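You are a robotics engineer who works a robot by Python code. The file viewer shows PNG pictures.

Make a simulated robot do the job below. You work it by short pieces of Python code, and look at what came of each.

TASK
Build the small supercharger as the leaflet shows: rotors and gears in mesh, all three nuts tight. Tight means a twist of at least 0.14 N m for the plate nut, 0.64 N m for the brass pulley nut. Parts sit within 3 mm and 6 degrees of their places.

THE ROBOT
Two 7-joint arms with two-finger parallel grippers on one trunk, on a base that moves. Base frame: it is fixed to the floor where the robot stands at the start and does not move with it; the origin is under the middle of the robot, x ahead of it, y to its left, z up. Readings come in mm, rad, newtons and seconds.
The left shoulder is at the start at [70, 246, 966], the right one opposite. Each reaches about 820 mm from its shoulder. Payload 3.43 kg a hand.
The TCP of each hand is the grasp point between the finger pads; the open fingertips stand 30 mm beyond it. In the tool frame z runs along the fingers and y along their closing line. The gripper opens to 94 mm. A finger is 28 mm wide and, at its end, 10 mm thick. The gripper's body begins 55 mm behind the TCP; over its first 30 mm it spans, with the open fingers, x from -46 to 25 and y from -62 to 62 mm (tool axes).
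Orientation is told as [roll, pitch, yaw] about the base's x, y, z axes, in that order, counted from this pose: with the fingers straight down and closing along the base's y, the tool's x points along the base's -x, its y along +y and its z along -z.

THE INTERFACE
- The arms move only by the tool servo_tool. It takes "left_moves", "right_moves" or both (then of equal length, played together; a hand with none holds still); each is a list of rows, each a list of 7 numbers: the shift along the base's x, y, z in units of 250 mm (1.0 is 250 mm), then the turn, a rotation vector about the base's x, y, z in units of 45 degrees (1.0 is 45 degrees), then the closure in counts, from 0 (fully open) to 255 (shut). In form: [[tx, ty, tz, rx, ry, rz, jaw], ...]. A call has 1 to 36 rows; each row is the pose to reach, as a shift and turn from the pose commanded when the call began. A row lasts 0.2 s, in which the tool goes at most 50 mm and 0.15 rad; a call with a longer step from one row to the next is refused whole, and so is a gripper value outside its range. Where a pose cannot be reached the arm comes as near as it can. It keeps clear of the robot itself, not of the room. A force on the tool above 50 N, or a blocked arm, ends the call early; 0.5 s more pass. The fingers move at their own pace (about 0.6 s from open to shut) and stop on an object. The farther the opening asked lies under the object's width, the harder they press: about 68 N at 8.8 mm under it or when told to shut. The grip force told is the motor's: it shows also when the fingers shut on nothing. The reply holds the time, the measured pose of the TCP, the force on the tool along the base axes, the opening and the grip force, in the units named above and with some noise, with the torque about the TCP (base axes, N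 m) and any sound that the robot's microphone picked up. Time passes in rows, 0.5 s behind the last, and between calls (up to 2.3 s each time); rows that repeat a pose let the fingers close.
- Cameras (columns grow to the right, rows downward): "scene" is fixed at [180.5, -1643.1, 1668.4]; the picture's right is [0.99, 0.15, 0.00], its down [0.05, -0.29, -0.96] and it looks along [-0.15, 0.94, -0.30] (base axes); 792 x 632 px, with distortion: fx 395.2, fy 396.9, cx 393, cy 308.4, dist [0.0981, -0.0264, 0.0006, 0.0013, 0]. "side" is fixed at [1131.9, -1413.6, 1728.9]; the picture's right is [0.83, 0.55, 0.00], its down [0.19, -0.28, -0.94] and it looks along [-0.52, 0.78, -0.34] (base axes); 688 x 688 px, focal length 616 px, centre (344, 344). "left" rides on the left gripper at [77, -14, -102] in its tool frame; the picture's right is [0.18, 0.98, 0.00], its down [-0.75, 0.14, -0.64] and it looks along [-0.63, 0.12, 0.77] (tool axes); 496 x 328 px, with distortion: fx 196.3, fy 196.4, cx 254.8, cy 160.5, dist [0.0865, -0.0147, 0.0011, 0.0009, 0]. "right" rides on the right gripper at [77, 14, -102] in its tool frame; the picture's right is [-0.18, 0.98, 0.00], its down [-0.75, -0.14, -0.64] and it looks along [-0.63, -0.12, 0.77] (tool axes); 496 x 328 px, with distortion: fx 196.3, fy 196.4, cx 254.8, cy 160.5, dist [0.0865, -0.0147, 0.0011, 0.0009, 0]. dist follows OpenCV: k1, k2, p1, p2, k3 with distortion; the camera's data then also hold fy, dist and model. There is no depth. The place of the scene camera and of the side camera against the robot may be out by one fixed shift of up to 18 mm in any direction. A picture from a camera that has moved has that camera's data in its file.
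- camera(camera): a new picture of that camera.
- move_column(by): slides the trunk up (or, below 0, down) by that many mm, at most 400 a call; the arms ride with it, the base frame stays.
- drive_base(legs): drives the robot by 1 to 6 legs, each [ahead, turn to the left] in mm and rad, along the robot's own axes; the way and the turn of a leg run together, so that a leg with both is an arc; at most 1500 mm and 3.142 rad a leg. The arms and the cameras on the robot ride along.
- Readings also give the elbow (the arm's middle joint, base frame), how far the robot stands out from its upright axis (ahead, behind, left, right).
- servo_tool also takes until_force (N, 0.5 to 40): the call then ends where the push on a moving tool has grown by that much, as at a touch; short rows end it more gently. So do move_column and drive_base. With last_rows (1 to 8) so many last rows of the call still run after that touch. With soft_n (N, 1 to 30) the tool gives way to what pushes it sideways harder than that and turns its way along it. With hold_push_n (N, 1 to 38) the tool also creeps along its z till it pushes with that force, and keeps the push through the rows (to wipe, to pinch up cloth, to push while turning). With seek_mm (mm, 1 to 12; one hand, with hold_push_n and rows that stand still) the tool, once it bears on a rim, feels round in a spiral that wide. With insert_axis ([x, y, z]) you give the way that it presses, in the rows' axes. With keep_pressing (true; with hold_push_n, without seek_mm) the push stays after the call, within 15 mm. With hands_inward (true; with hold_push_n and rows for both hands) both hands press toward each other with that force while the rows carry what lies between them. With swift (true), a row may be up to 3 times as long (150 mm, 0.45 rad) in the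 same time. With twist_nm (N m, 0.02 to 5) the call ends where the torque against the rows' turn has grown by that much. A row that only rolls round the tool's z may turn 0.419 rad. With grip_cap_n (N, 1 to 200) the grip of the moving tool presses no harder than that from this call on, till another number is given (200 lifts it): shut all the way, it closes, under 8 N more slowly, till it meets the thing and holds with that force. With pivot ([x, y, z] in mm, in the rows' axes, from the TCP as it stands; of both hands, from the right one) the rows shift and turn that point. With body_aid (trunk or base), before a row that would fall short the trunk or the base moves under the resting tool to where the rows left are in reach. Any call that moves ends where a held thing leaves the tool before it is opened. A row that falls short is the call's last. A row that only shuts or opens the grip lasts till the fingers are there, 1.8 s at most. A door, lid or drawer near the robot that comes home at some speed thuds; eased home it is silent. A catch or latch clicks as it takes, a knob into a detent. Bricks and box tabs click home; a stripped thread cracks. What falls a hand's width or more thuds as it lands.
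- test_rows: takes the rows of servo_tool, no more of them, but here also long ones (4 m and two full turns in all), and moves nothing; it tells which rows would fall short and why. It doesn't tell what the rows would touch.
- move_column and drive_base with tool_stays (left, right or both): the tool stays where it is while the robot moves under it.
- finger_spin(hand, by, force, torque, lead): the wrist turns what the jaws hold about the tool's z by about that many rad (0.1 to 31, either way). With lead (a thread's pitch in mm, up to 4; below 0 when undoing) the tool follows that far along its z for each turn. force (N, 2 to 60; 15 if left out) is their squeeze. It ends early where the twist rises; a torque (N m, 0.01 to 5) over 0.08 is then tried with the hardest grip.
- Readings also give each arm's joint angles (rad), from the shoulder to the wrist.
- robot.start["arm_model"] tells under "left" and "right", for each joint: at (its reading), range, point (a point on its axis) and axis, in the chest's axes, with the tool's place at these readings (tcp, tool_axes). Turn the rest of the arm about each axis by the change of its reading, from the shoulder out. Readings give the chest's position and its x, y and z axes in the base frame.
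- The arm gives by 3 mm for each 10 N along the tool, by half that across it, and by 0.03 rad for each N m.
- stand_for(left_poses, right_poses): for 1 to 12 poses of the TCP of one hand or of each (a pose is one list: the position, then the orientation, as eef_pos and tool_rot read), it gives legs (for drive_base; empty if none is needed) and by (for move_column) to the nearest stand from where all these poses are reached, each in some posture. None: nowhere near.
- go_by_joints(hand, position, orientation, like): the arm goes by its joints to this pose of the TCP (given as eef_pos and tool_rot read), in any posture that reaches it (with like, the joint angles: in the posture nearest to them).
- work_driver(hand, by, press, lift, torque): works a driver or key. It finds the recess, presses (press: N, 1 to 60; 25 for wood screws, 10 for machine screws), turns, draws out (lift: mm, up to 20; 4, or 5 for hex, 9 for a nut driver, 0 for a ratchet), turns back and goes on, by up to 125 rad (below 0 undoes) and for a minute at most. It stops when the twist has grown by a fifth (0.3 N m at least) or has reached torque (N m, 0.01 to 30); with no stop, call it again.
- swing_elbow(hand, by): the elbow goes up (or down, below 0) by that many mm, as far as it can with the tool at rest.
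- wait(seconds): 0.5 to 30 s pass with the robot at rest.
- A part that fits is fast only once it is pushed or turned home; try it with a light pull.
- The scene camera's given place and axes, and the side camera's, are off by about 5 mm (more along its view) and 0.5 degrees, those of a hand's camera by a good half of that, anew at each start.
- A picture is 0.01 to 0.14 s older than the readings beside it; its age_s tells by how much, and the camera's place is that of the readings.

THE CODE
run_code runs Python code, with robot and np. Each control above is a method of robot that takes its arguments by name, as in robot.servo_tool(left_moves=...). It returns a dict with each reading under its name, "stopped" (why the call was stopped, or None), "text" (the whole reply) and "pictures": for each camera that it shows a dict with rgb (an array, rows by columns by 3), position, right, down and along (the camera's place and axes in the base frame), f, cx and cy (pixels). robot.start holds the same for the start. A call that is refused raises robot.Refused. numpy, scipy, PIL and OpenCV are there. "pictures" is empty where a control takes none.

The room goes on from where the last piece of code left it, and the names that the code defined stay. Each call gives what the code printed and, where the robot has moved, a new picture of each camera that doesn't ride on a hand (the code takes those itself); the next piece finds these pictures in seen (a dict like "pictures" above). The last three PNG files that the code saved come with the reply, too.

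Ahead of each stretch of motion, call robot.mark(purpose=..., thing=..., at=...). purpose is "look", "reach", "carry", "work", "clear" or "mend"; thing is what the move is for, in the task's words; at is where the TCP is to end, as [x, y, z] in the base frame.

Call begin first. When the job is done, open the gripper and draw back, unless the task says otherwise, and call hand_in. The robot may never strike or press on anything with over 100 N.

Request:
begin()

```text
The code runs in /workdir/runs/start0.
t: 0.0
left_eef_pos: [254.0, 146.4, 1161.9]
left_tool_rot: [-0.006, 0.001, 0.006]
left_wrist_force: [-0.7, -0.8, -0.3]
left_ft_torque: [-0.01, -0.01, 0.01]
left_opening: 94.1
left_gripper_force: 0.0
left_joint angles: [2.876, 0.735, 1.358, 1.791, 1.618, 2.62, -3.011]
left_elbow: [136.7, 415.9, 1188.5]
right_eef_pos: [341.6, -105.7, 1236.5]
right_tool_rot: [0.0, -0.003, 0.0]
right_wrist_force: [-0.1, 0.0, 0.2]
right_ft_torque: [0.01, 0.02, -0.01]
right_opening: 94.3
right_gripper_force: 0.1
right_joint angles: [2.96, 0.272, 0.972, 1.173, 0.948, -2.861, 2.087]
right_elbow: [136.2, -299.9, 1241.4]
trunk travel left (down, up): [-546.0, 294.0]
robot x, y, heading: [-1.5, -0.6, 0.004]
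stands out: [401.0, 272.0, 490.0, 381.0]
chest position: [-0.6, 0.8, 965.0]
chest axes: [[1.0, 0.0, -0.0001], [0.0, 1.0, 0.0], [0.0001, 0.0, 1.0]]
at 0 s; pictures: scene, side
```

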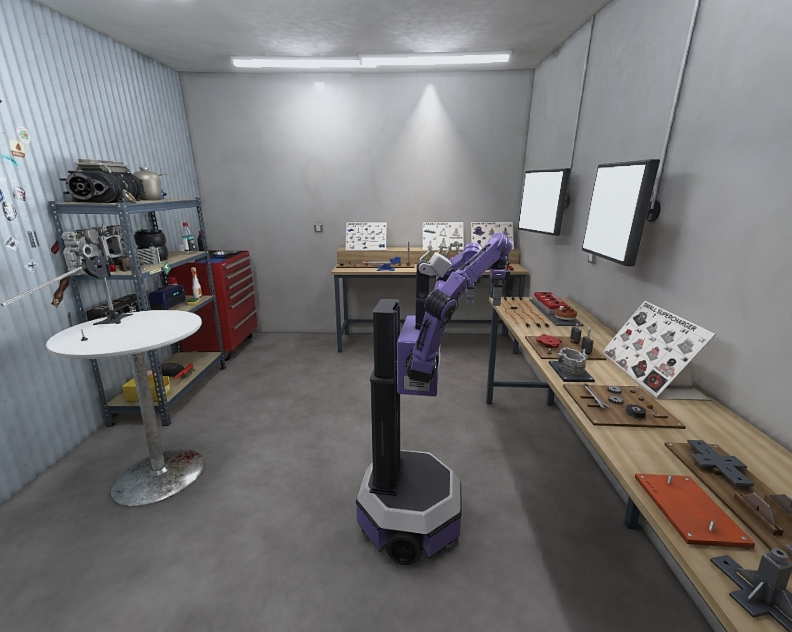

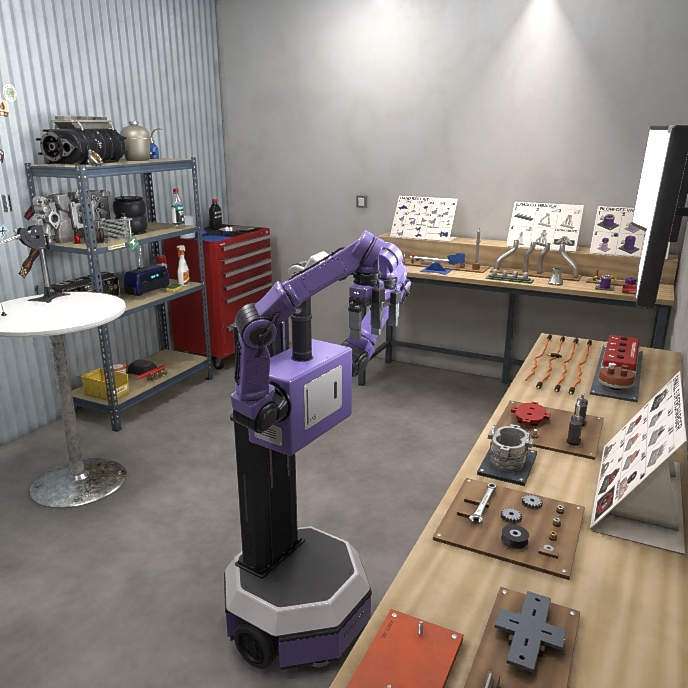

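```python
import numpy as np, cv2, os
from PIL import Image
print(robot.start.keys())
for k,v in robot.start.items():
    if k not in ('pictures','text'): print(k, v)
P0=robot.start['pictures']
for k,v in P0.items():
    print(k,{a:(b if a!='rgb' else b.shape) for a,b in v.items()})
l=robot.camera(camera='left'); r=robot.camera(camera='right')
print(l['text'])
for k,v in l['pictures'].items():
    print(k,{a:(b if a!='rgb' else b.shape) for a,b in v.items()})
def up(img,box,s,name):
    x0,y0,x1,y1=box
    Image.fromarray(img[y0:y1,x0:x1]).resize(((x1-x0)*s,(y1-y0)*s),Image.BICUBIC).save(name)
up(P0['side']['rgb'],(420,360,688,600),5,'a.png')
up(P0['scene']['rgb'],(510,280,730,440),6,'b.png')
im=np.vstack([l['pictures']['left']['rgb'],r['pictures']['right']['rgb']])
Image.fromarray(im).resize((992,1312),Image.BICUBIC).save('c.png')
```

```text
dict_keys(['stopped', 'text', 't', 'left_eef_pos', 'left_tool_rot', 'left_wrist_force', 'left_ft_torque', 'left_opening', 'left_gripper_force', 'left_joint angles', 'left_elbow', 'right_eef_pos', 'right_tool_rot', 'right_wrist_force', 'right_ft_torque', 'right_opening', 'right_gripper_force', 'right_joint angles', 'right_elbow', 'trunk travel left (down, up)', 'robot x, y, heading', 'stands out', 'chest position', 'chest axes', 'pictures', 'arm_model'])
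stopped None
t 0.0
left_eef_pos [254.0, 146.4, 1161.9]
left_tool_rot [-0.006, 0.001, 0.006]
left_wrist_force [-0.7, -0.8, -0.3]
left_ft_torque [-0.01, -0.01, 0.01]
left_opening 94.1
left_gripper_force 0.0
left_joint angles [2.876, 0.735, 1.358, 1.791, 1.618, 2.62, -3.011]
left_elbow [136.7, 415.9, 1188.5]
right_eef_pos [341.6, -105.7, 1236.5]
right_tool_rot [0.0, -0.003, 0.0]
right_wrist_force [-0.1, 0.0, 0.2]
right_ft_torque [0.01, 0.02, -0.01]
right_opening 94.3
right_gripper_force 0.1
right_joint angles [2.96, 0.272, 0.972, 1.173, 0.948, -2.861, 2.087]
right_elbow [136.2, -299.9, 1241.4]
trunk travel left (down, up) [-546.0, 294.0]
robot x, y, heading [-1.5, -0.6, 0.004]
stands out [401.0, 272.0, 490.0, 381.0]
chest position [-0.6, 0.8, 965.0]
chest axes [[1.0, 0.0, -0.0001], [0.0, 1.0, 0.0], [0.0001, 0.0, 1.0]]
arm_model {'left': {'at': [2.8756, 0.73409, 1.35734, 1.79001, 1.61757, 2.62009, -3.00999], 'range': [[-1.15192, 2.96706], [-0.40143, 2.56563], [-2.56563, 2.56563], [0.03491, 2.51327], [-2.86234, 2.86234], [-2.86234, 2.86234], [-3.00197, 3.00197]], 'point': [[69.9, 177.0, 0.1], [69.9, 246.2, 0.1], [86.9, 304.4, 62.3], [137.6, 418.7, 224.6], [180.4, 342.0, 292.6], [254.3, 147.8, 385.0], [254.4, 147.4, 330.0]], 'axis': [[0.0, -1.0, 0.0], [-0.9649, 0.0, 0.2627], [-0.1951, -0.6698, -0.7164], [0.9057, 0.1573, -0.3937], [-0.325, 0.8539, -0.4064], [0.1095, 0.8625, 0.494], [-0.0007, 0.0073, 1.0]], 'slides': [False, False, False, False, False, False, False], 'tcp': [254.5, 146.4, 195.0], 'tool_axes': [[-1.0, -0.0044, -0.0007], [-0.0044, 1.0, -0.0073], [0.0007, -0.0073, -1.0]]}, 'right': {'at': [2.96008, 0.27192, 0.97162, 1.17321, 0.94824, -2.86007, 2.08829], 'range': [[-1.15192, 2.96706], [-0.40143, 2.56563], [-2.56563, 2.56563], [0.03491, 2.51327], [-2.86234, 2.86234],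 [-2.86234, 2.86234], [-3.00197, 3.00197]], 'point': [[69.9, -177.1, 0.1], [69.9, -246.3, 0.1], [85.0, -269.7, 82.4], [137.9, -300.5, 277.8], [201.7, -249.6, 353.2], [341.7, -106.5, 461.0], [341.9, -106.4, 406.0]], 'axis': [[0.0, -1.0, 0.0], [0.9836, 0.0, -0.1805], [0.1738, -0.2686, 0.9474], [-0.7849, 0.5432, 0.298], [0.6156, 0.6294, 0.4742], [0.7535, 0.4314, -0.496], [0.004, 0.0027, -1.0]], 'slides': [False, False, False, False, False, False, False], 'tcp': [342.5, -106.0, 271.0], 'tool_axes': [[-1.0, -0.0024, -0.004], [-0.0024, 1.0, 0.0026], [0.004, 0.0027, -1.0]]}}
scene {'position': array([  180.5, -1643.1,  1668.4]), 'right': array([0.988 , 0.1547, 0.    ]), 'down': array([ 0.0458, -0.2925, -0.9552]), 'along': array([-0.1478,  0.9437, -0.2961]), 'f': 395.2, 'cx': 393.0, 'cy': 308.4, 'fy': 396.9, 'dist': array([ 0.0981, -0.0264,  0.0006,  0.0013,  0.    ]), 'model': 'radial', 'age_s': 0.067, 'rgb': (632, 792, 3)}
right {'position': array([ 263.6,  -91.9, 1337.9]), 'right': array([0.1833, 0.983 , 0.004 ]), 'down': array([ 0.7521, -0.1429,  0.6434]), 'along': array([ 0.6331, -0.1149, -0.7655]), 'f': 196.3, 'cx': 254.8, 'cy': 160.5, 'fy': 196.4, 'dist': array([ 0.0865, -0.0147,  0.0011,  0.0009,  0.    ]), 'model': 'radial', 'age_s': 0.024, 'rgb': (328, 496, 3)}
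left {'position': array([ 177.4,  132.3, 1262.7]), 'right': array([-0.1884,  0.9821, -0.0092]), 'down': array([0.7519, 0.1503, 0.6419]), 'along': array([ 0.6318,  0.114 , -0.7668]), 'f': 196.3, 'cx': 254.8, 'cy': 160.5, 'fy': 196.4, 'dist': array([ 0.0865, -0.0147,  0.0011,  0.0009,  0.    ]), 'model': 'radial', 'age_s': 0.019, 'rgb': (328, 496, 3)}
side {'position': array([ 1131.9, -1413.6,  1728.9]), 'right': array([0.8325, 0.554 , 0.    ]), 'down': array([ 0.1859, -0.2793, -0.942 ]), 'along': array([-0.5219,  0.7842, -0.3355]), 'f': 615.8, 'cx': 344.0, 'cy': 344.0, 'age_s': 0.101, 'rgb': (688, 688, 3)}
taken
left {'position': array([ 177.4,  132.3, 1262.7]), 'right': array([-0.1884,  0.9821, -0.0092]), 'down': array([0.7519, 0.1503, 0.6419]), 'along': array([ 0.6318,  0.114 , -0.7668]), 'f': 196.3, 'cx': 254.8, 'cy': 160.5, 'fy': 196.4, 'dist': array([ 0.0865, -0.0147,  0.0011,  0.0009,  0.    ]), 'model': 'radial', 'age_s': 0.019, 'rgb': (328, 496, 3)}
at 0 s; pictures: a.png, b.png, c.png
```

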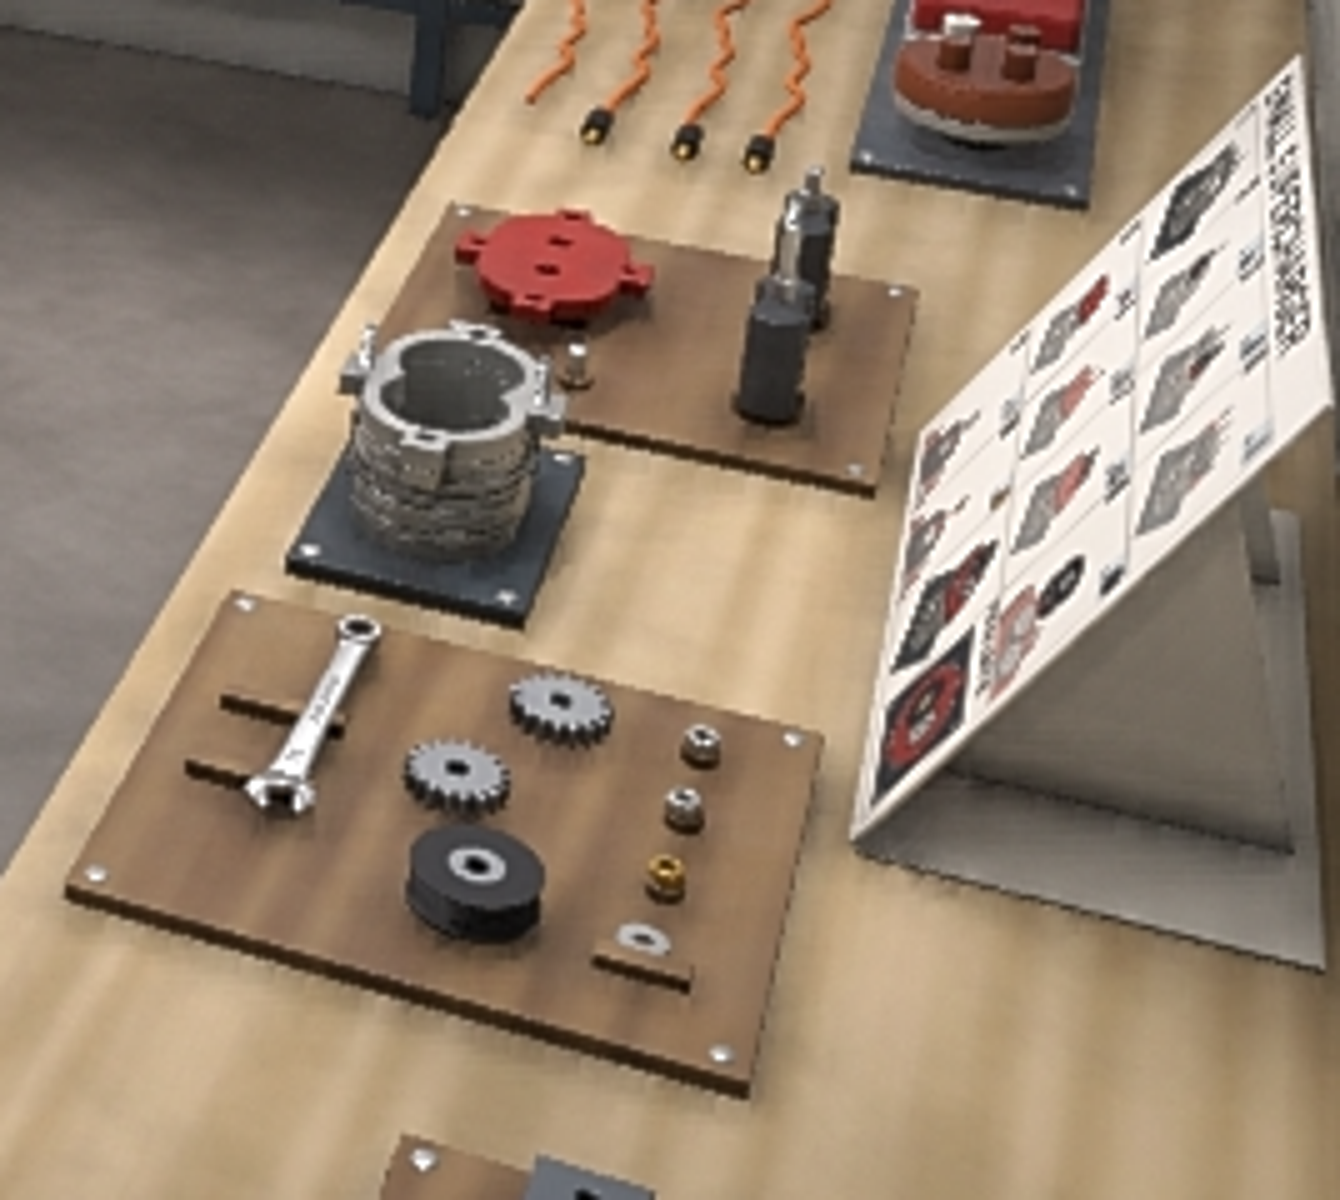

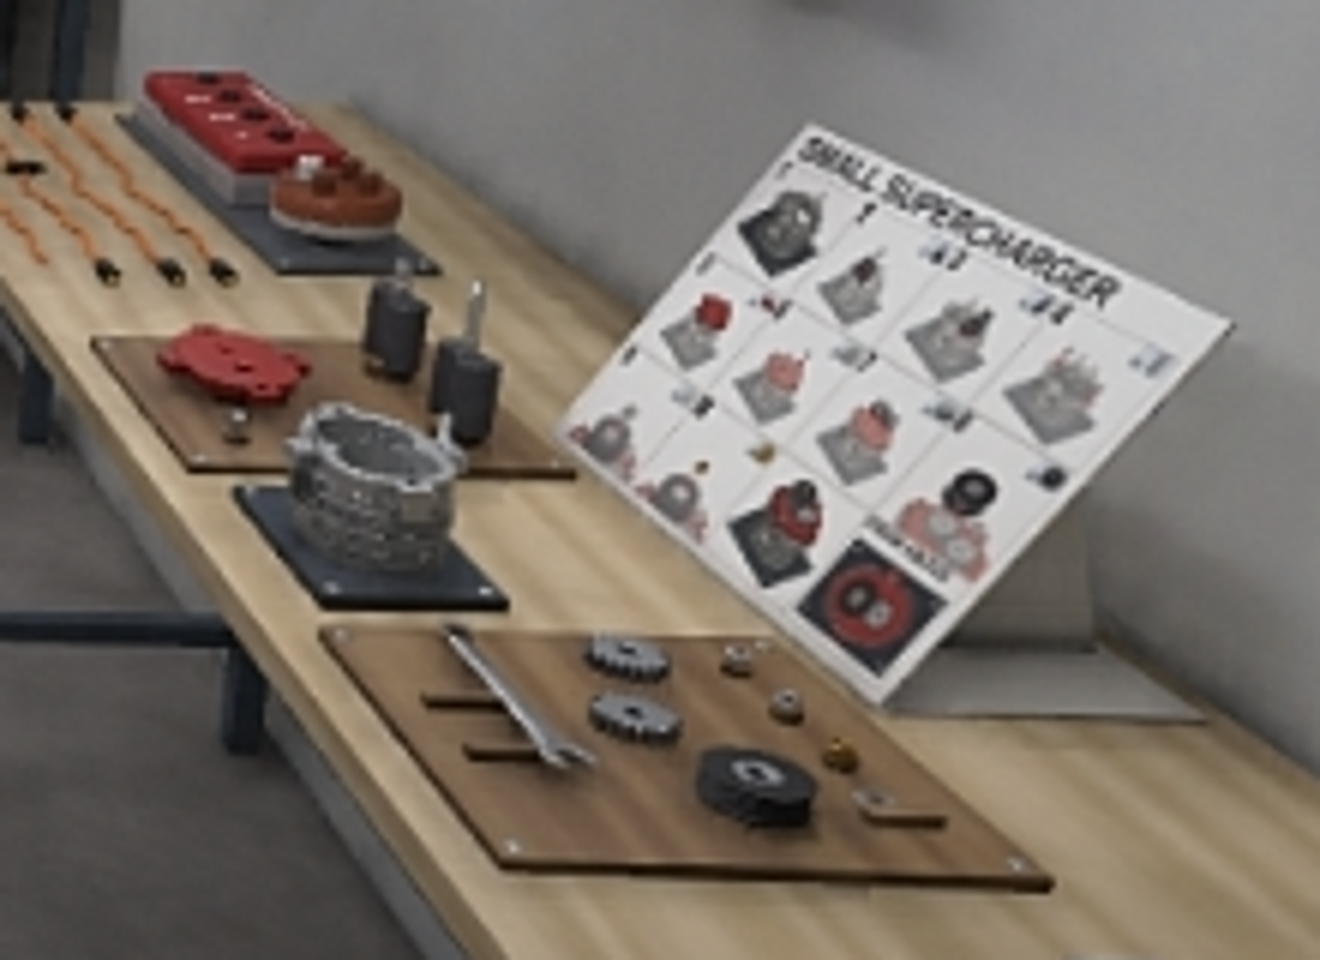

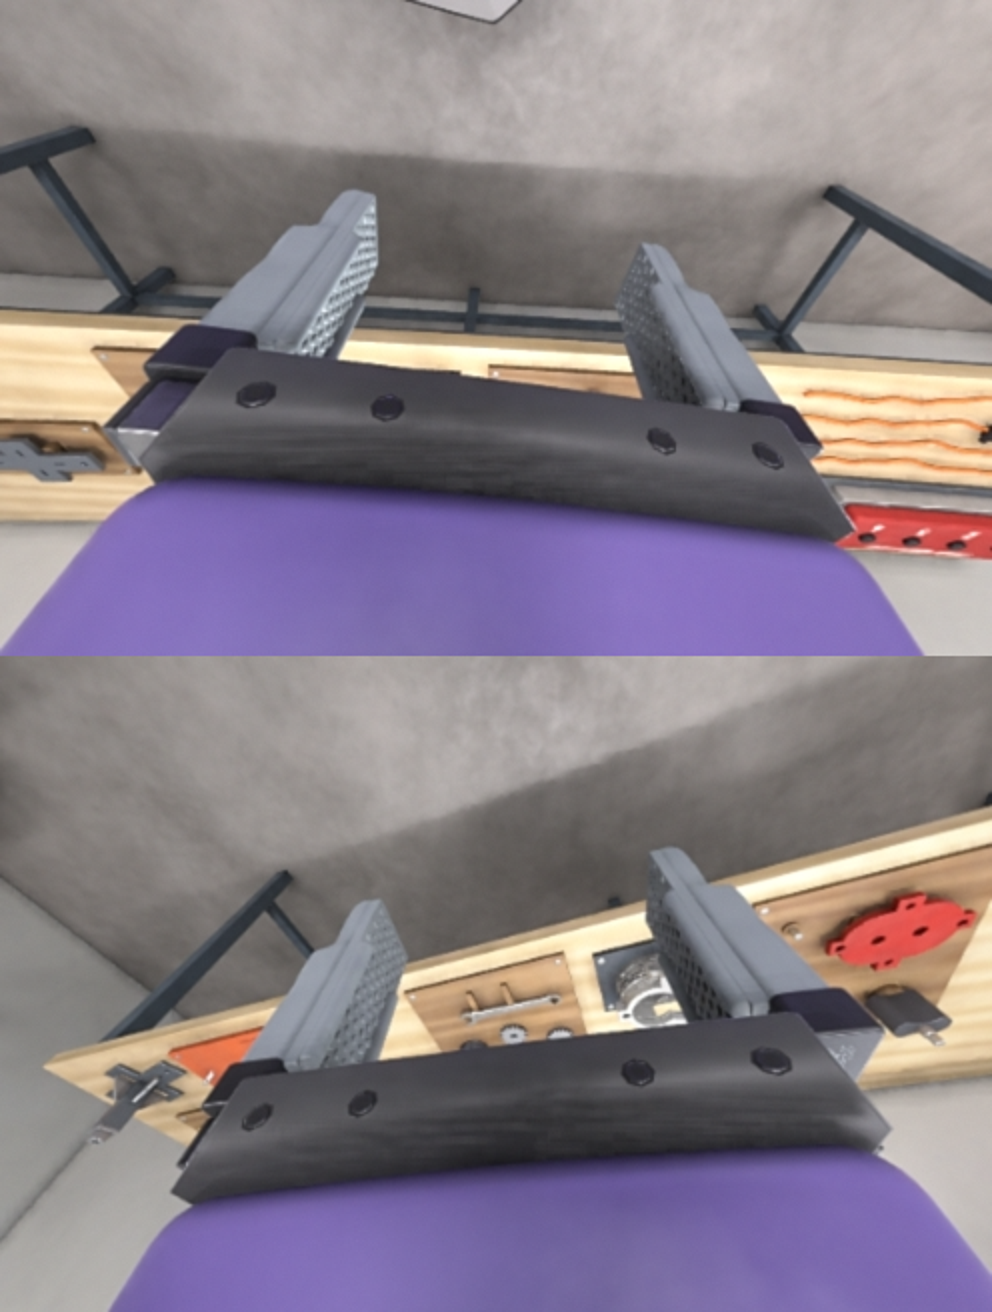

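```python
def Kmat(c): return np.array([[c['f'],0,c['cx']],[0,c.get('fy',c['f']),c['cy']],[0,0,1.]])
def Rmat(c): return np.array([c['right'],c['down'],c['along']],float)
def dist(c): return np.array(c.get('dist',np.zeros(5)),float)
def ray(c,u,v):
    p=cv2.undistortPointsIter(np.array([[[u,v]]],float),Kmat(c),dist(c),None,None,(3,50,1e-9))[0,0]
    d=Rmat(c).T@np.array([p[0],p[1],1.]); return d/np.linalg.norm(d)
def proj(c,P):
    P=np.atleast_2d(np.array(P,float))
    q=(P-c['position'])@Rmat(c).T
    x=q[:,0]/q[:,2]; y=q[:,1]/q[:,2]; k1,k2,p1,p2,k3=dist(c)
    r2=x*x+y*y; f=1+k1*r2+k2*r2*r2+k3*r2**3
    xd=x*f+2*p1*x*y+p2*(r2+2*x*x); yd=y*f+p1*(r2+2*y*y)+2*p2*x*y
    K=Kmat(c)
    return np.stack([K[0,0]*xd+K[0,2],K[1,1]*yd+K[1,2]],1)
def onz(c,u,v,z):
    d=ray(c,u,v); return c['position']+d*(z-c['position'][2])/d[2]
def tri(obs):
    A=np.zeros((3,3));b=np.zeros(3);L=[]
    for c,u,v in obs:
        d=ray(c,u,v);M=np.eye(3)-np.outer(d,d);A+=M;b+=M@c['position'];L.append((M,c['position']))
    p=np.linalg.solve(A,b)
    return p,[round(float(np.linalg.norm(M@(p-o))),1) for M,o in L]
def avgcam(name,n=6):
    ims=[];
    for i in range(n):
        c=robot.camera(camera=name)['pictures'][name]; ims.append(c['rgb'].astype(float))
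    c=dict(c); c['rgb']=np.clip(np.mean(ims,0)+.5,0,255).astype(np.uint8); c['sd']=np.std(ims,0).mean()
    return c
SC=avgcam('scene',8); SD=avgcam('side',8); print(SC['sd'],SD['sd'])
def a2s(u,v): return (SD,420+(u+.5)/5-.5,360+(v+.5)/5-.5)
def b2s(u,v): return (SC,510+(u+.5)/6-.5,280+(v+.5)/6-.5)
pairs={'trayR_nearR':((95,875),(512,846)),'trayR_farR':((721,1053),(1015,863)),'trayR_nearL':((244,603),(342,635)),'trayR_farL':((794,738),(762,646)),
'base_nearR':((309,550),(332,587)),'base_farR':((506,597),(486,590)),
'leafBR':((853,838),(880,703)),'leafTR':((1333,402),(1234,318)),'leafTL':((1298,55),(808,124)),'leafBL':((918,436),(548,437)),
'brass':((665,868),(840,750)),'nut2':((684,798),(787,699)),'nut1':((702,737),(738,653)),'pulley':((477,864),(759,772)),'gearA':((457,768),(634,711)),'gearB':((561,700),(628,651)),
'rotL':((815,172),(402,262)),'rotR':((793,208),(478,285)),'plate':((553,255),(235,357)),'pin':((577,345),(238,410)),'washer':((644,938),(876,798))}
for k,(a,b) in pairs.items():
    p,e=tri([a2s(*a),b2s(*b)]); print(k,p.round(0),e)
```

```text
0.6908298469002575 0.7002713484287966
trayR_nearR [ 673. -346.  887.] [10.4, 10.4]
trayR_farR [ 935. -313.  888.] [10.4, 10.4]
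trayR_nearL [ 643. -108.  890.] [10.1, 10.1]
trayR_farL [904. -72. 889.] [10.5, 10.5]
base_nearR [652. -45. 893.] [10.9, 10.9]
base_farR [752. -32. 893.] [11.4, 11.4]
leafBR [ 945. -134.  887.] [10.3, 10.3]
leafTR [1092. -112. 1143.] [11.6, 11.6]
leafTL [1034.  295. 1142.] [11.8, 11.8]
leafBL [886. 273. 885.] [11.2, 11.2]
brass [ 885. -222.  900.] [9.6, 9.6]
nut2 [ 878. -169.  902.] [10.1, 10.1]
nut1 [ 872. -116.  903.] [11.3, 11.3]
pulley [ 820. -278.  911.] [10.2, 10.2]
gearA [ 784. -199.  900.] [10.7, 10.7]
gearB [ 807. -121.  901.] [10.6, 10.6]
rotL [793. 372. 990.] [13.5, 13.5]
rotR [ 809.  242. 1019.] [11.8, 11.8]
plate [661. 319. 919.] [11.6, 11.6]
pin [675. 341. 858.] [16.6, 16.6]
washer [ 889. -262.  892.] [10.5, 10.5]
at 0 s; pictures: none, as the robot has not moved
```

```python
def rect4(c,uv,W=1400,H=1000):
    # uv: TL,TR,BR,BL pixel corners (distorted)
    uv=np.array(uv,float)
    un=cv2.undistortPointsIter(uv[None],Kmat(c),dist(c),None,None,(3,50,1e-9))[0]
    Hm=cv2.getPerspectiveTransform(np.float32([[0,0],[W,0],[W,H],[0,H]]),np.float32(un))
    g=np.stack(np.meshgrid(np.arange(W),np.arange(H)),-1).reshape(-1,2).astype(float)
    q=np.c_[g,np.ones(len(g))]@Hm.T
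    q=q/q[:,2:]
    P=q@Rmat(c)*100+c['position']
    m=proj(c,P).reshape(H,W,2).astype(np.float32)
    return cv2.remap(c['rgb'],m[...,0],m[...,1],cv2.INTER_LANCZOS4)
im=rect4(SC,[b2s(*pairs[k][1])[1:] for k in ('leafTL','leafTR','leafBR','leafBL')])
Image.fromarray(im).save('a.png')
im=rect4(SD,[a2s(*pairs[k][0])[1:] for k in ('leafTL','leafTR','leafBR','leafBL')])
Image.fromarray(im).save('b.png')
```

```text
Traceback (most recent call last):
  File "code3", line 13, in <module>
    im=rect4(SC,[b2s(*pairs[k][1])[1:] for k in ('leafTL','leafTR','leafBR','leafBL')])
  File "code3", line 6, in rect4
    Hm=cv2.getPerspectiveTransform(np.float32([[0,0],[W,0],[W,H],[0,H]]),np.float32(un))
cv2.error: OpenCV(4.12.0) /io/opencv/modules/imgproc/src/imgwarp.cpp:3565: error: (-215:Assertion failed) src.checkVector(2, CV_32F) == 4 && dst.checkVector(2, CV_32F) == 4 in function 'getPerspectiveTransform'
at 0 s; pictures: none, as the robot has not moved
```

```python
def und(c,uv):
    return cv2.undistortPointsIter(np.array(uv,float).reshape(-1,1,2),Kmat(c),dist(c),None,None,(3,50,1e-9)).reshape(-1,2)
def rect4(c,uv,W=1400,H=1000):
    un=und(c,uv)
    Hm=cv2.getPerspectiveTransform(np.float32([[0,0],[W,0],[W,H],[0,H]]),np.float32(un))
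    g=np.stack(np.meshgrid(np.arange(W),np.arange(H)),-1).reshape(-1,2).astype(float)
    q=np.c_[g,np.ones(len(g))]@Hm.T
    q=q/q[:,2:]
    P=q@Rmat(c)*100+c['position']
    m=proj(c,P).reshape(H,W,2).astype(np.float32)
    return cv2.remap(c['rgb'],m[...,0],m[...,1],cv2.INTER_LANCZOS4)
im=rect4(SC,[b2s(*pairs[k][1])[1:] for k in ('leafTL','leafTR','leafBR','leafBL')])
Image.fromarray(im).save('a.png')
im=rect4(SD,[a2s(*pairs[k][0])[1:] for k in ('leafTL','leafTR','leafBR','leafBL')])
Image.fromarray(im).save('b.png')
```

```text
at 0 s; pictures: a.png, b.png
```

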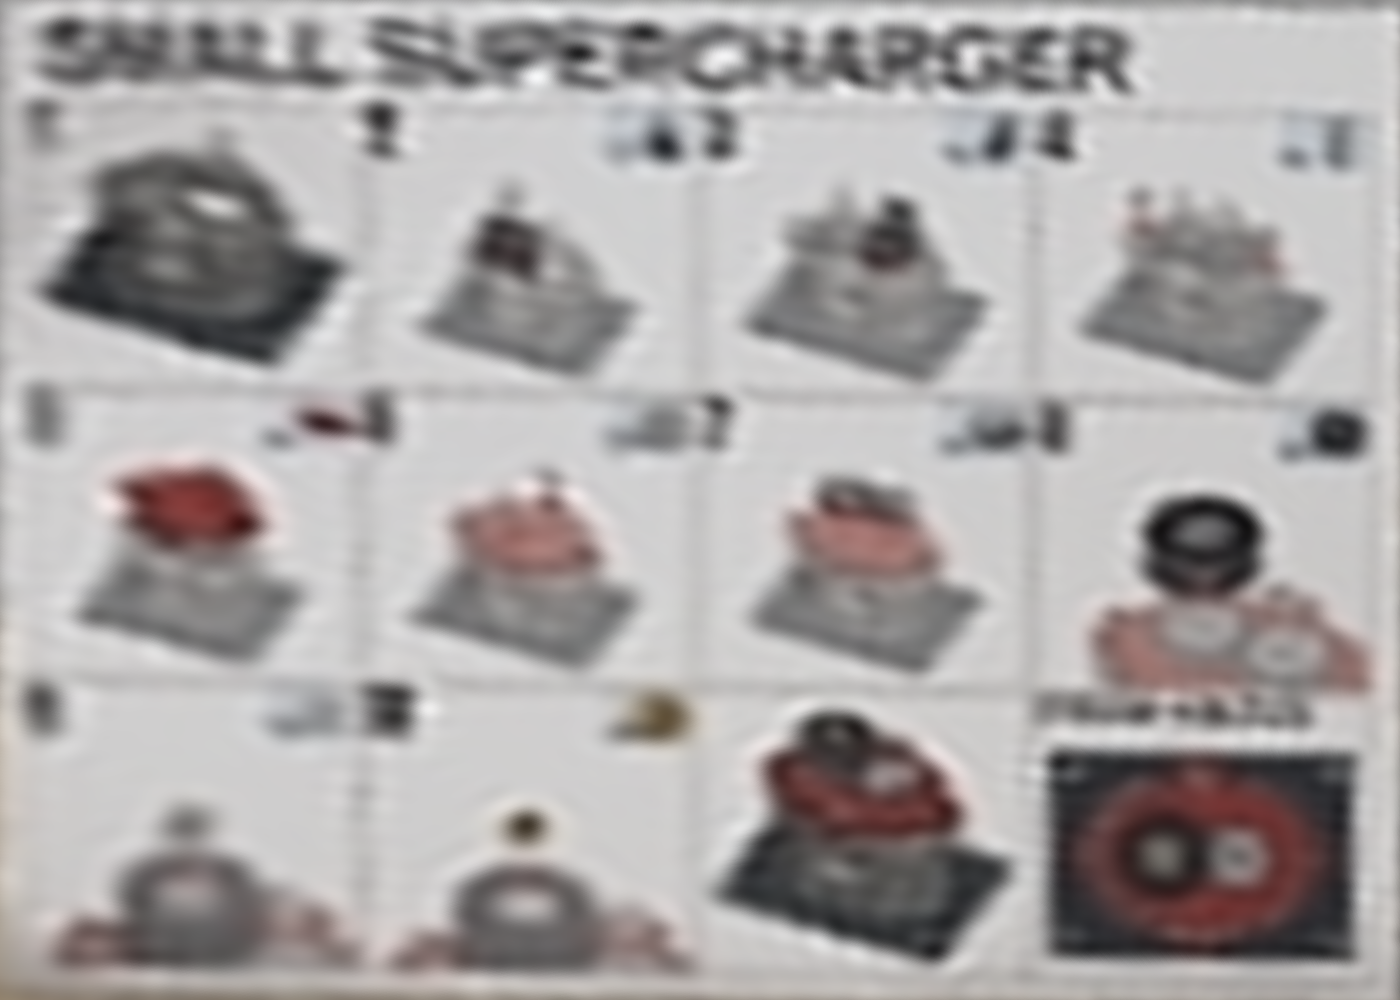

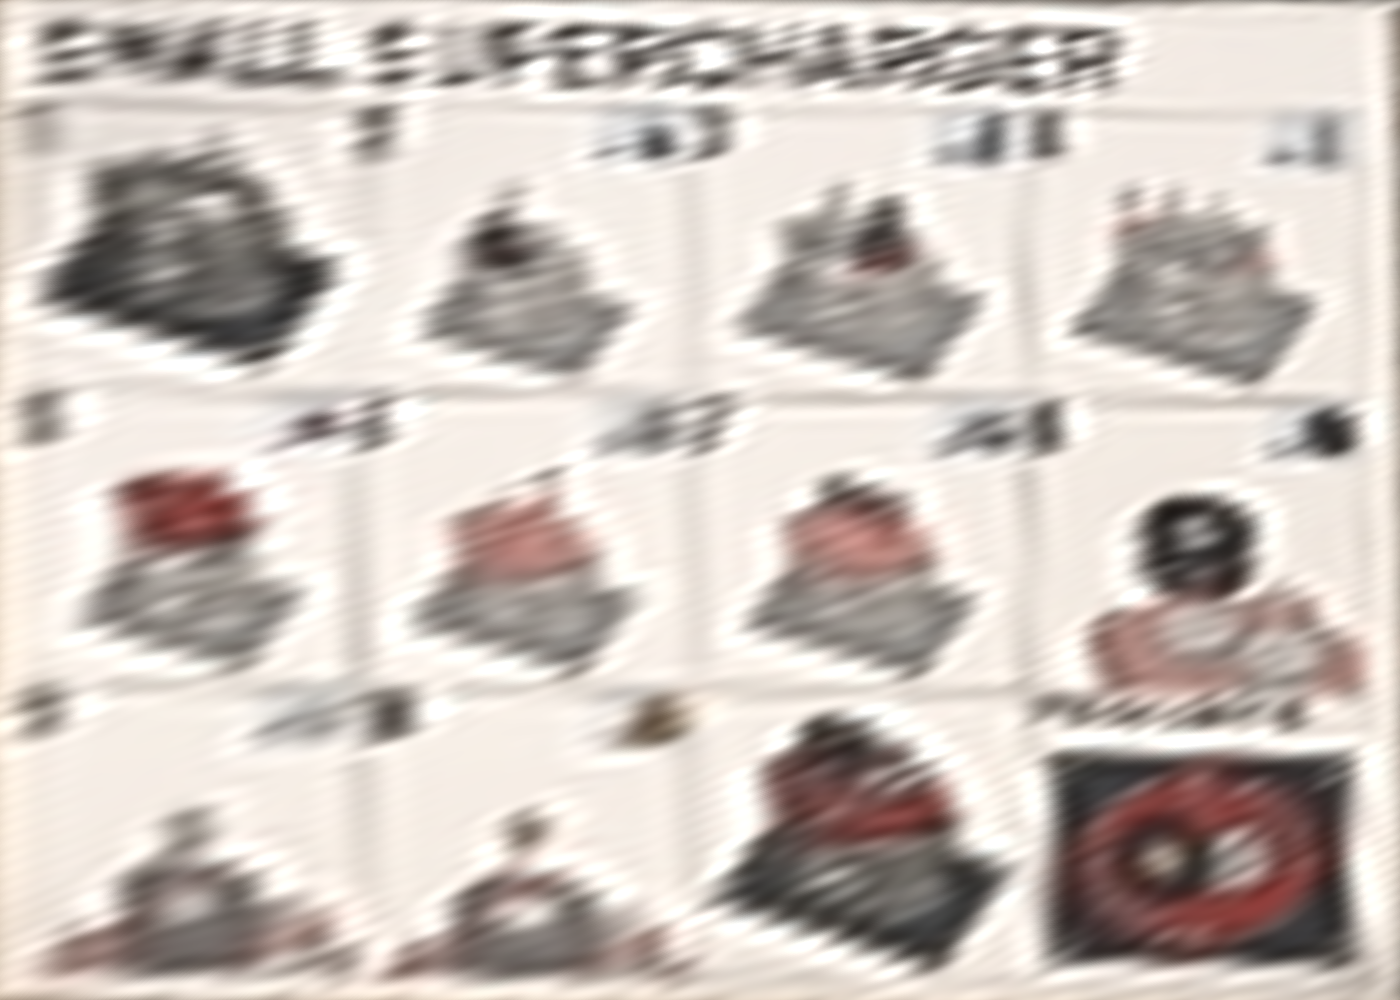

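```python
from scipy.spatial.transform import Rotation as Rot
from scipy.optimize import least_squares
AM=robot.start['arm_model']
R0=np.diag([-1.,1,-1])
def rpy2R(r): return Rot.from_euler('xyz',r).as_matrix()@R0
def R2rpy(R): return Rot.from_matrix(R@R0.T).as_euler('xyz')
def Rz(a): return Rot.from_euler('z',a).as_matrix()
def fk(h,q):
    m=AM[h]; R=np.eye(3); t=np.zeros(3); pts=[]
    for i in range(7):
        a=np.array(m['axis'][i]);a=a/np.linalg.norm(a); p=np.array(m['point'][i])
        pts.append(R@p+t)
        Ri=Rot.from_rotvec(a*(q[i]-m['at'][i])).as_matrix()
        t=t+R@(p-Ri@p); R=R@Ri
    T=np.array(m['tool_axes']).T
    return R@np.array(m['tcp'])+t, R@T, pts
def ik(h,p,R,q0,w=0.0):
    rg=np.array(AM[h]['range'])
    def f(q):
        pp,RR,_=fk(h,q)
        return np.r_[(pp-p),200*Rot.from_matrix(RR@R.T).as_rotvec(),w*(q-q0)]
    s=least_squares(f,np.clip(q0,rg[:,0]+1e-3,rg[:,1]-1e-3),bounds=(rg[:,0],rg[:,1]))
    return s.x,np.linalg.norm(s.fun[:6])
# bench-frame targets in chest frame
stand=np.array([299,21,0.]);hd=0.14
def tochest(p,zc): 
    q=Rz(-hd)@(np.array(p,float)-stand); q[2]-=zc; return q
tg={'left':{'rotL':(793,372,980),'rotR':(809,242,980),'plate':(661,319,910),'hous':(693,25,980),'housup':(693,25,1100)},
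    'right':{'hous':(693,25,990),'housup':(693,25,1100),'nut1':(872,-116,915),'washer':(889,-262,915),'gear':(784,-199,915)}}
for zc in (1100,1200,1250):
  for h in tg:
    q0=np.array(AM[h]['at'])
    for k,p in tg[h].items():
        q,e=ik(h,tochest(p,zc),R0,q0,0.3)
        print(zc,h,k,q.round(2),round(e,1),(fk(h,q)[2][3]+[0,0,zc]).round(0))
R_=seenR=r['pictures']['right']
up(r['pictures']['right']['rgb'],(180,70,496,210),4,'a.png')
```

```text
1100 left rotL [ 2.3   0.79  0.78  1.64  1.57  1.59 -3.  ] 5.3 [ 246.  438. 1231.]
1100 left rotR [ 2.02  0.61  1.18  1.59  1.39  1.75 -2.79] 0.0 [ 304.  389. 1199.]
1100 left plate [ 2.16  1.16  0.95  2.23  1.21  1.65 -2.65] 0.0 [ 194.  502. 1161.]
1100 left hous [ 1.97  0.21  1.4   1.77  1.43  1.71 -2.17] 0.0 [ 338.  278. 1209.]
1100 left housup [ 2.23  0.19  1.44  1.61  1.61  1.9  -2.38] 0.0 [ 301.  272. 1275.]
1100 right hous [ 2.3   0.47  1.1   2.02 -0.58 -1.48  1.73] 0.0 [ 280. -355. 1270.]
1100 right housup [ 2.51  0.46  1.15  1.87 -0.23 -1.73  1.7 ] 0.0 [ 240. -350. 1312.]
1100 right nut1 [ 2.1   0.65  0.86  1.6  -0.72 -1.46  1.14] 0.0 [ 290. -405. 1206.]
1100 right washer [ 2.15  0.95  0.78  1.55 -0.77 -1.55  0.87] 0.0 [ 237. -469. 1185.]
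1100 right gear [ 2.25  1.11  0.82  2.03 -0.9  -1.6   1.26] 0.0 [ 198. -496. 1177.]
1200 left rotL [ 1.92  0.89  1.03  1.64  1.32  1.55 -2.93] 0.0 [ 265.  455. 1254.]
1200 left rotR [ 1.82  0.61  1.16  1.61  1.32  1.55 -2.67] 0.0 [ 318.  390. 1252.]
1200 left plate [ 1.89  1.11  0.9   2.17  1.07  1.4  -2.5 ] 0.0 [ 218.  495. 1230.]
1200 left hous [ 1.75  0.2   1.33  1.79  1.23  1.6  -2.06] 0.0 [ 356.  275. 1244.]
1200 left housup [ 2.02  0.21  1.41  1.75  1.46  1.73 -2.2 ] 0.0 [ 333.  278. 1321.]
1200 right hous [ 2.06  0.45  1.05  2.05 -0.91 -1.33  1.79] 0.0 [ 316. -349. 1316.]
1200 right housup [ 2.32  0.47  1.11  2.01 -0.54 -1.5   1.72] 0.0 [ 276. -355. 1375.]
1200 right nut1 [ 1.95  0.58  0.76  1.55 -0.86 -1.19  1.05] 0.0 [ 314. -387. 1273.]
1200 right washer [ 1.99  0.87  0.68  1.5  -0.88 -1.24  0.76] 0.0 [ 263. -456. 1261.]
1200 right gear [ 2.05  1.03  0.72  1.98 -1.15 -1.29  1.19] 0.0 [ 226. -485. 1257.]
1250 left rotL [ 1.81  0.87  1.03  1.61  1.31  1.44 -2.88] 0.0 [ 274.  452. 1283.]
1250 left rotR [ 1.72  0.59  1.15  1.58  1.28  1.46 -2.63] 0.0 [ 324.  385. 1277.]
1250 left plate [ 1.74  1.06  0.91  2.11  1.01  1.28 -2.43] 0.0 [ 232.  488. 1260.]
1250 left hous [ 1.63  0.18  1.29  1.76  1.13  1.54 -2.03] 0.0 [ 360.  271. 1260.]
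1250 left housup [ 1.91  0.21  1.38  1.79  1.37  1.67 -2.13] 0.0 [ 345.  278. 1340.]
1250 right hous [ 1.94  0.43  1.01  2.03 -1.07 -1.27  1.82] 0.0 [ 331. -343. 1335.]
1250 right housup [ 2.21  0.47  1.08  2.05 -0.71 -1.42  1.75] 0.0 [ 295. -353. 1400.]
1250 right nut1 [ 1.86  0.51  0.7   1.48 -0.89 -1.05  1.  ] 0.0 [ 327. -372. 1304.]
1250 right washer [ 1.89  0.8   0.63  1.44 -0.89 -1.09  0.69] 0.0 [ 280. -443. 1295.]
1250 right gear [ 1.94  0.97  0.69  1.92 -1.25 -1.14  1.16] 0.0 [ 246. -474. 1294.]
at 0 s; pictures: a.png
```

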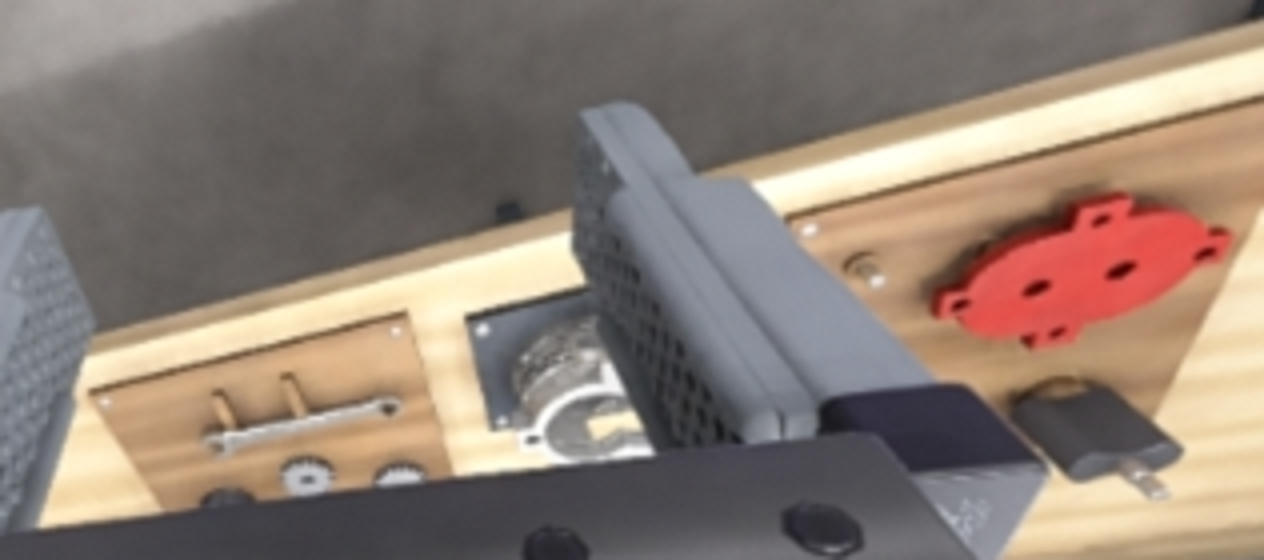

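```python
RC0=avgcam('right',6); LC0=avgcam('left',6)
def r2s(u,v): return (RC0,180+(u+.5)/4-.5,70+(v+.5)/4-.5)
for k,uv in {'trayR_nearR':(106,402),'trayR_nearL':(397,330),'base_nearR':(483,329),'base_farR':(503,422),'gearA':(305,477)}.items():
    a,b=pairs[k]
    print(k,tri([r2s(*uv),a2s(*a)]),tri([r2s(*uv),b2s(*b)]))
for uv in [(90,355),(560,238),(800,172),(1260,42)]:
    print(onz(*r2s(*uv),880).round(0))
for uv in [(5,160),(100,165),(245,174),(490,184)]:
    print(onz(LC0,*uv,880).round(0))
```

```text
trayR_nearR (array([ 667.0923691 , -328.82848766,  861.16578999]), [1.4, 1.4]) (array([ 669.56458169, -322.82740414,  877.33342928]), [11.3, 11.3])
trayR_nearL (array([635.23065295, -85.6097294 , 864.20608759]), [1.0, 1.0]) (array([637.61949246, -84.27917895, 881.2791957 ]), [11.6, 11.6])
base_nearR (array([644.74540501, -22.02488757, 866.65019125]), [0.8, 0.8]) (array([645.64415964, -22.2741786 , 885.6645141 ]), [12.1, 12.1])
base_farR (array([746.73797751,  -9.322938  , 866.43822078]), [0.5, 0.5]) (array([747.34566371,  -9.22483616, 884.48643767]), [13.0, 13.0])
gearA (array([ 778.47527509, -181.04053977,  873.24652847]), [1.7, 1.7]) (array([ 778.93057463, -179.08394372,  890.23728901]), [14.3, 14.3])
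[ 605. -314.  880.]
[567.  29. 880.]
[548. 169. 880.]
[517. 381. 880.]
[ 606. -390.  880.]
[ 583. -189.  880.]
[545. 172. 880.]
[451. 789. 880.]
at 0 s; pictures: none, as the robot has not moved
```

```python
LOG=[]
def show(s,hands=('left','right')):
    print('t',s['t'],'stopped:',s['stopped'])
    for h in hands:
        print(h,s[h+'_eef_pos'],s[h+'_tool_rot'],'F',s[h+'_wrist_force'],'T',s[h+'_ft_torque'],'open',s[h+'_opening'],'g',s[h+'_gripper_force'],'q',s[h+'_joint angles'])
robot.mark(purpose='reach',thing='supercharger kit on the bench',at=[512,194,1162])
s=robot.drive_base(legs=[[280,0.124]]); print(s['text'])
s=robot.move_column(by=200,tool_stays='both'); print(s['text'])
RC1=avgcam('right',6); LC1=avgcam('left',6)
def big(c,name,s=3):
    Image.fromarray(c['rgb']).resize((c['rgb'].shape[1]*s,c['rgb'].shape[0]*s),Image.BICUBIC).save(name)
big(LC1,'a.png');big(RC1,'b.png')
```

```text
t: 2.6
left_eef_pos: [514.8, 193.1, 1160.4]
left_tool_rot: [-0.008, -0.002, 0.129]
left_wrist_force: [-0.3, -0.4, -0.2]
left_ft_torque: [0.0, 0.01, 0.0]
left_opening: 94.1
left_gripper_force: 0.1
left_joint angles: [2.876, 0.735, 1.358, 1.791, 1.618, 2.62, -3.011]
left_elbow: [365.8, 450.1, 1189.5]
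right_eef_pos: [632.6, -46.3, 1236.5]
right_tool_rot: [0.003, -0.004, 0.127]
right_wrist_force: [0.1, -0.5, 0.5]
right_ft_torque: [-0.03, -0.03, 0.01]
right_opening: 94.3
right_gripper_force: 0.1
right_joint angles: [2.96, 0.272, 0.972, 1.173, 0.948, -2.861, 2.087]
right_elbow: [451.7, -265.2, 1243.8]
trunk travel left (down, up): [-546.0, 294.0]
robot x, y, heading: [282.4, 15.2, 0.124]
stands out: [400.0, 272.0, 490.0, 381.0]
chest position: [279.5, 16.7, 967.1]
chest axes: [[0.9925, 0.1224, 0.0005], [-0.1224, 0.9925, 0.0], [-0.0005, 0.0, 1.0]]
t: 6.1
left_eef_pos: [514.4, 192.8, 1159.4]
left_tool_rot: [-0.008, 0.0, 0.129]
left_wrist_force: [0.2, -0.4, 0.0]
left_ft_torque: [-0.01, 0.0, 0.0]
left_opening: 94.1
left_gripper_force: 0.1
left_joint angles: [2.555, 0.99, 1.381, 2.421, 1.761, 1.957, -2.382]
left_elbow: [394.8, 507.3, 1316.5]
right_eef_pos: [632.9, -45.9, 1236.2]
right_tool_rot: [0.003, -0.004, 0.127]
right_wrist_force: [-0.2, -0.9, -0.2]
right_ft_torque: [0.0, 0.04, -0.01]
right_opening: 94.3
right_gripper_force: 0.1
right_joint angles: [2.599, 0.681, 1.288, 1.946, -0.017, -2.056, 1.883]
right_elbow: [531.6, -363.0, 1369.2]
trunk travel left (down, up): [-746.0, 94.0]
robot x, y, heading: [282.4, 15.2, 0.124]
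stands out: [398.0, 272.0, 539.0, 476.0]
chest position: [279.1, 17.6, 1164.7]
chest axes: [[0.9925, 0.1224, -0.0001], [-0.1224, 0.9925, 0.0], [0.0001, 0.0, 1.0]]
at 6 s; pictures: scene, side, a.png, b.png
```

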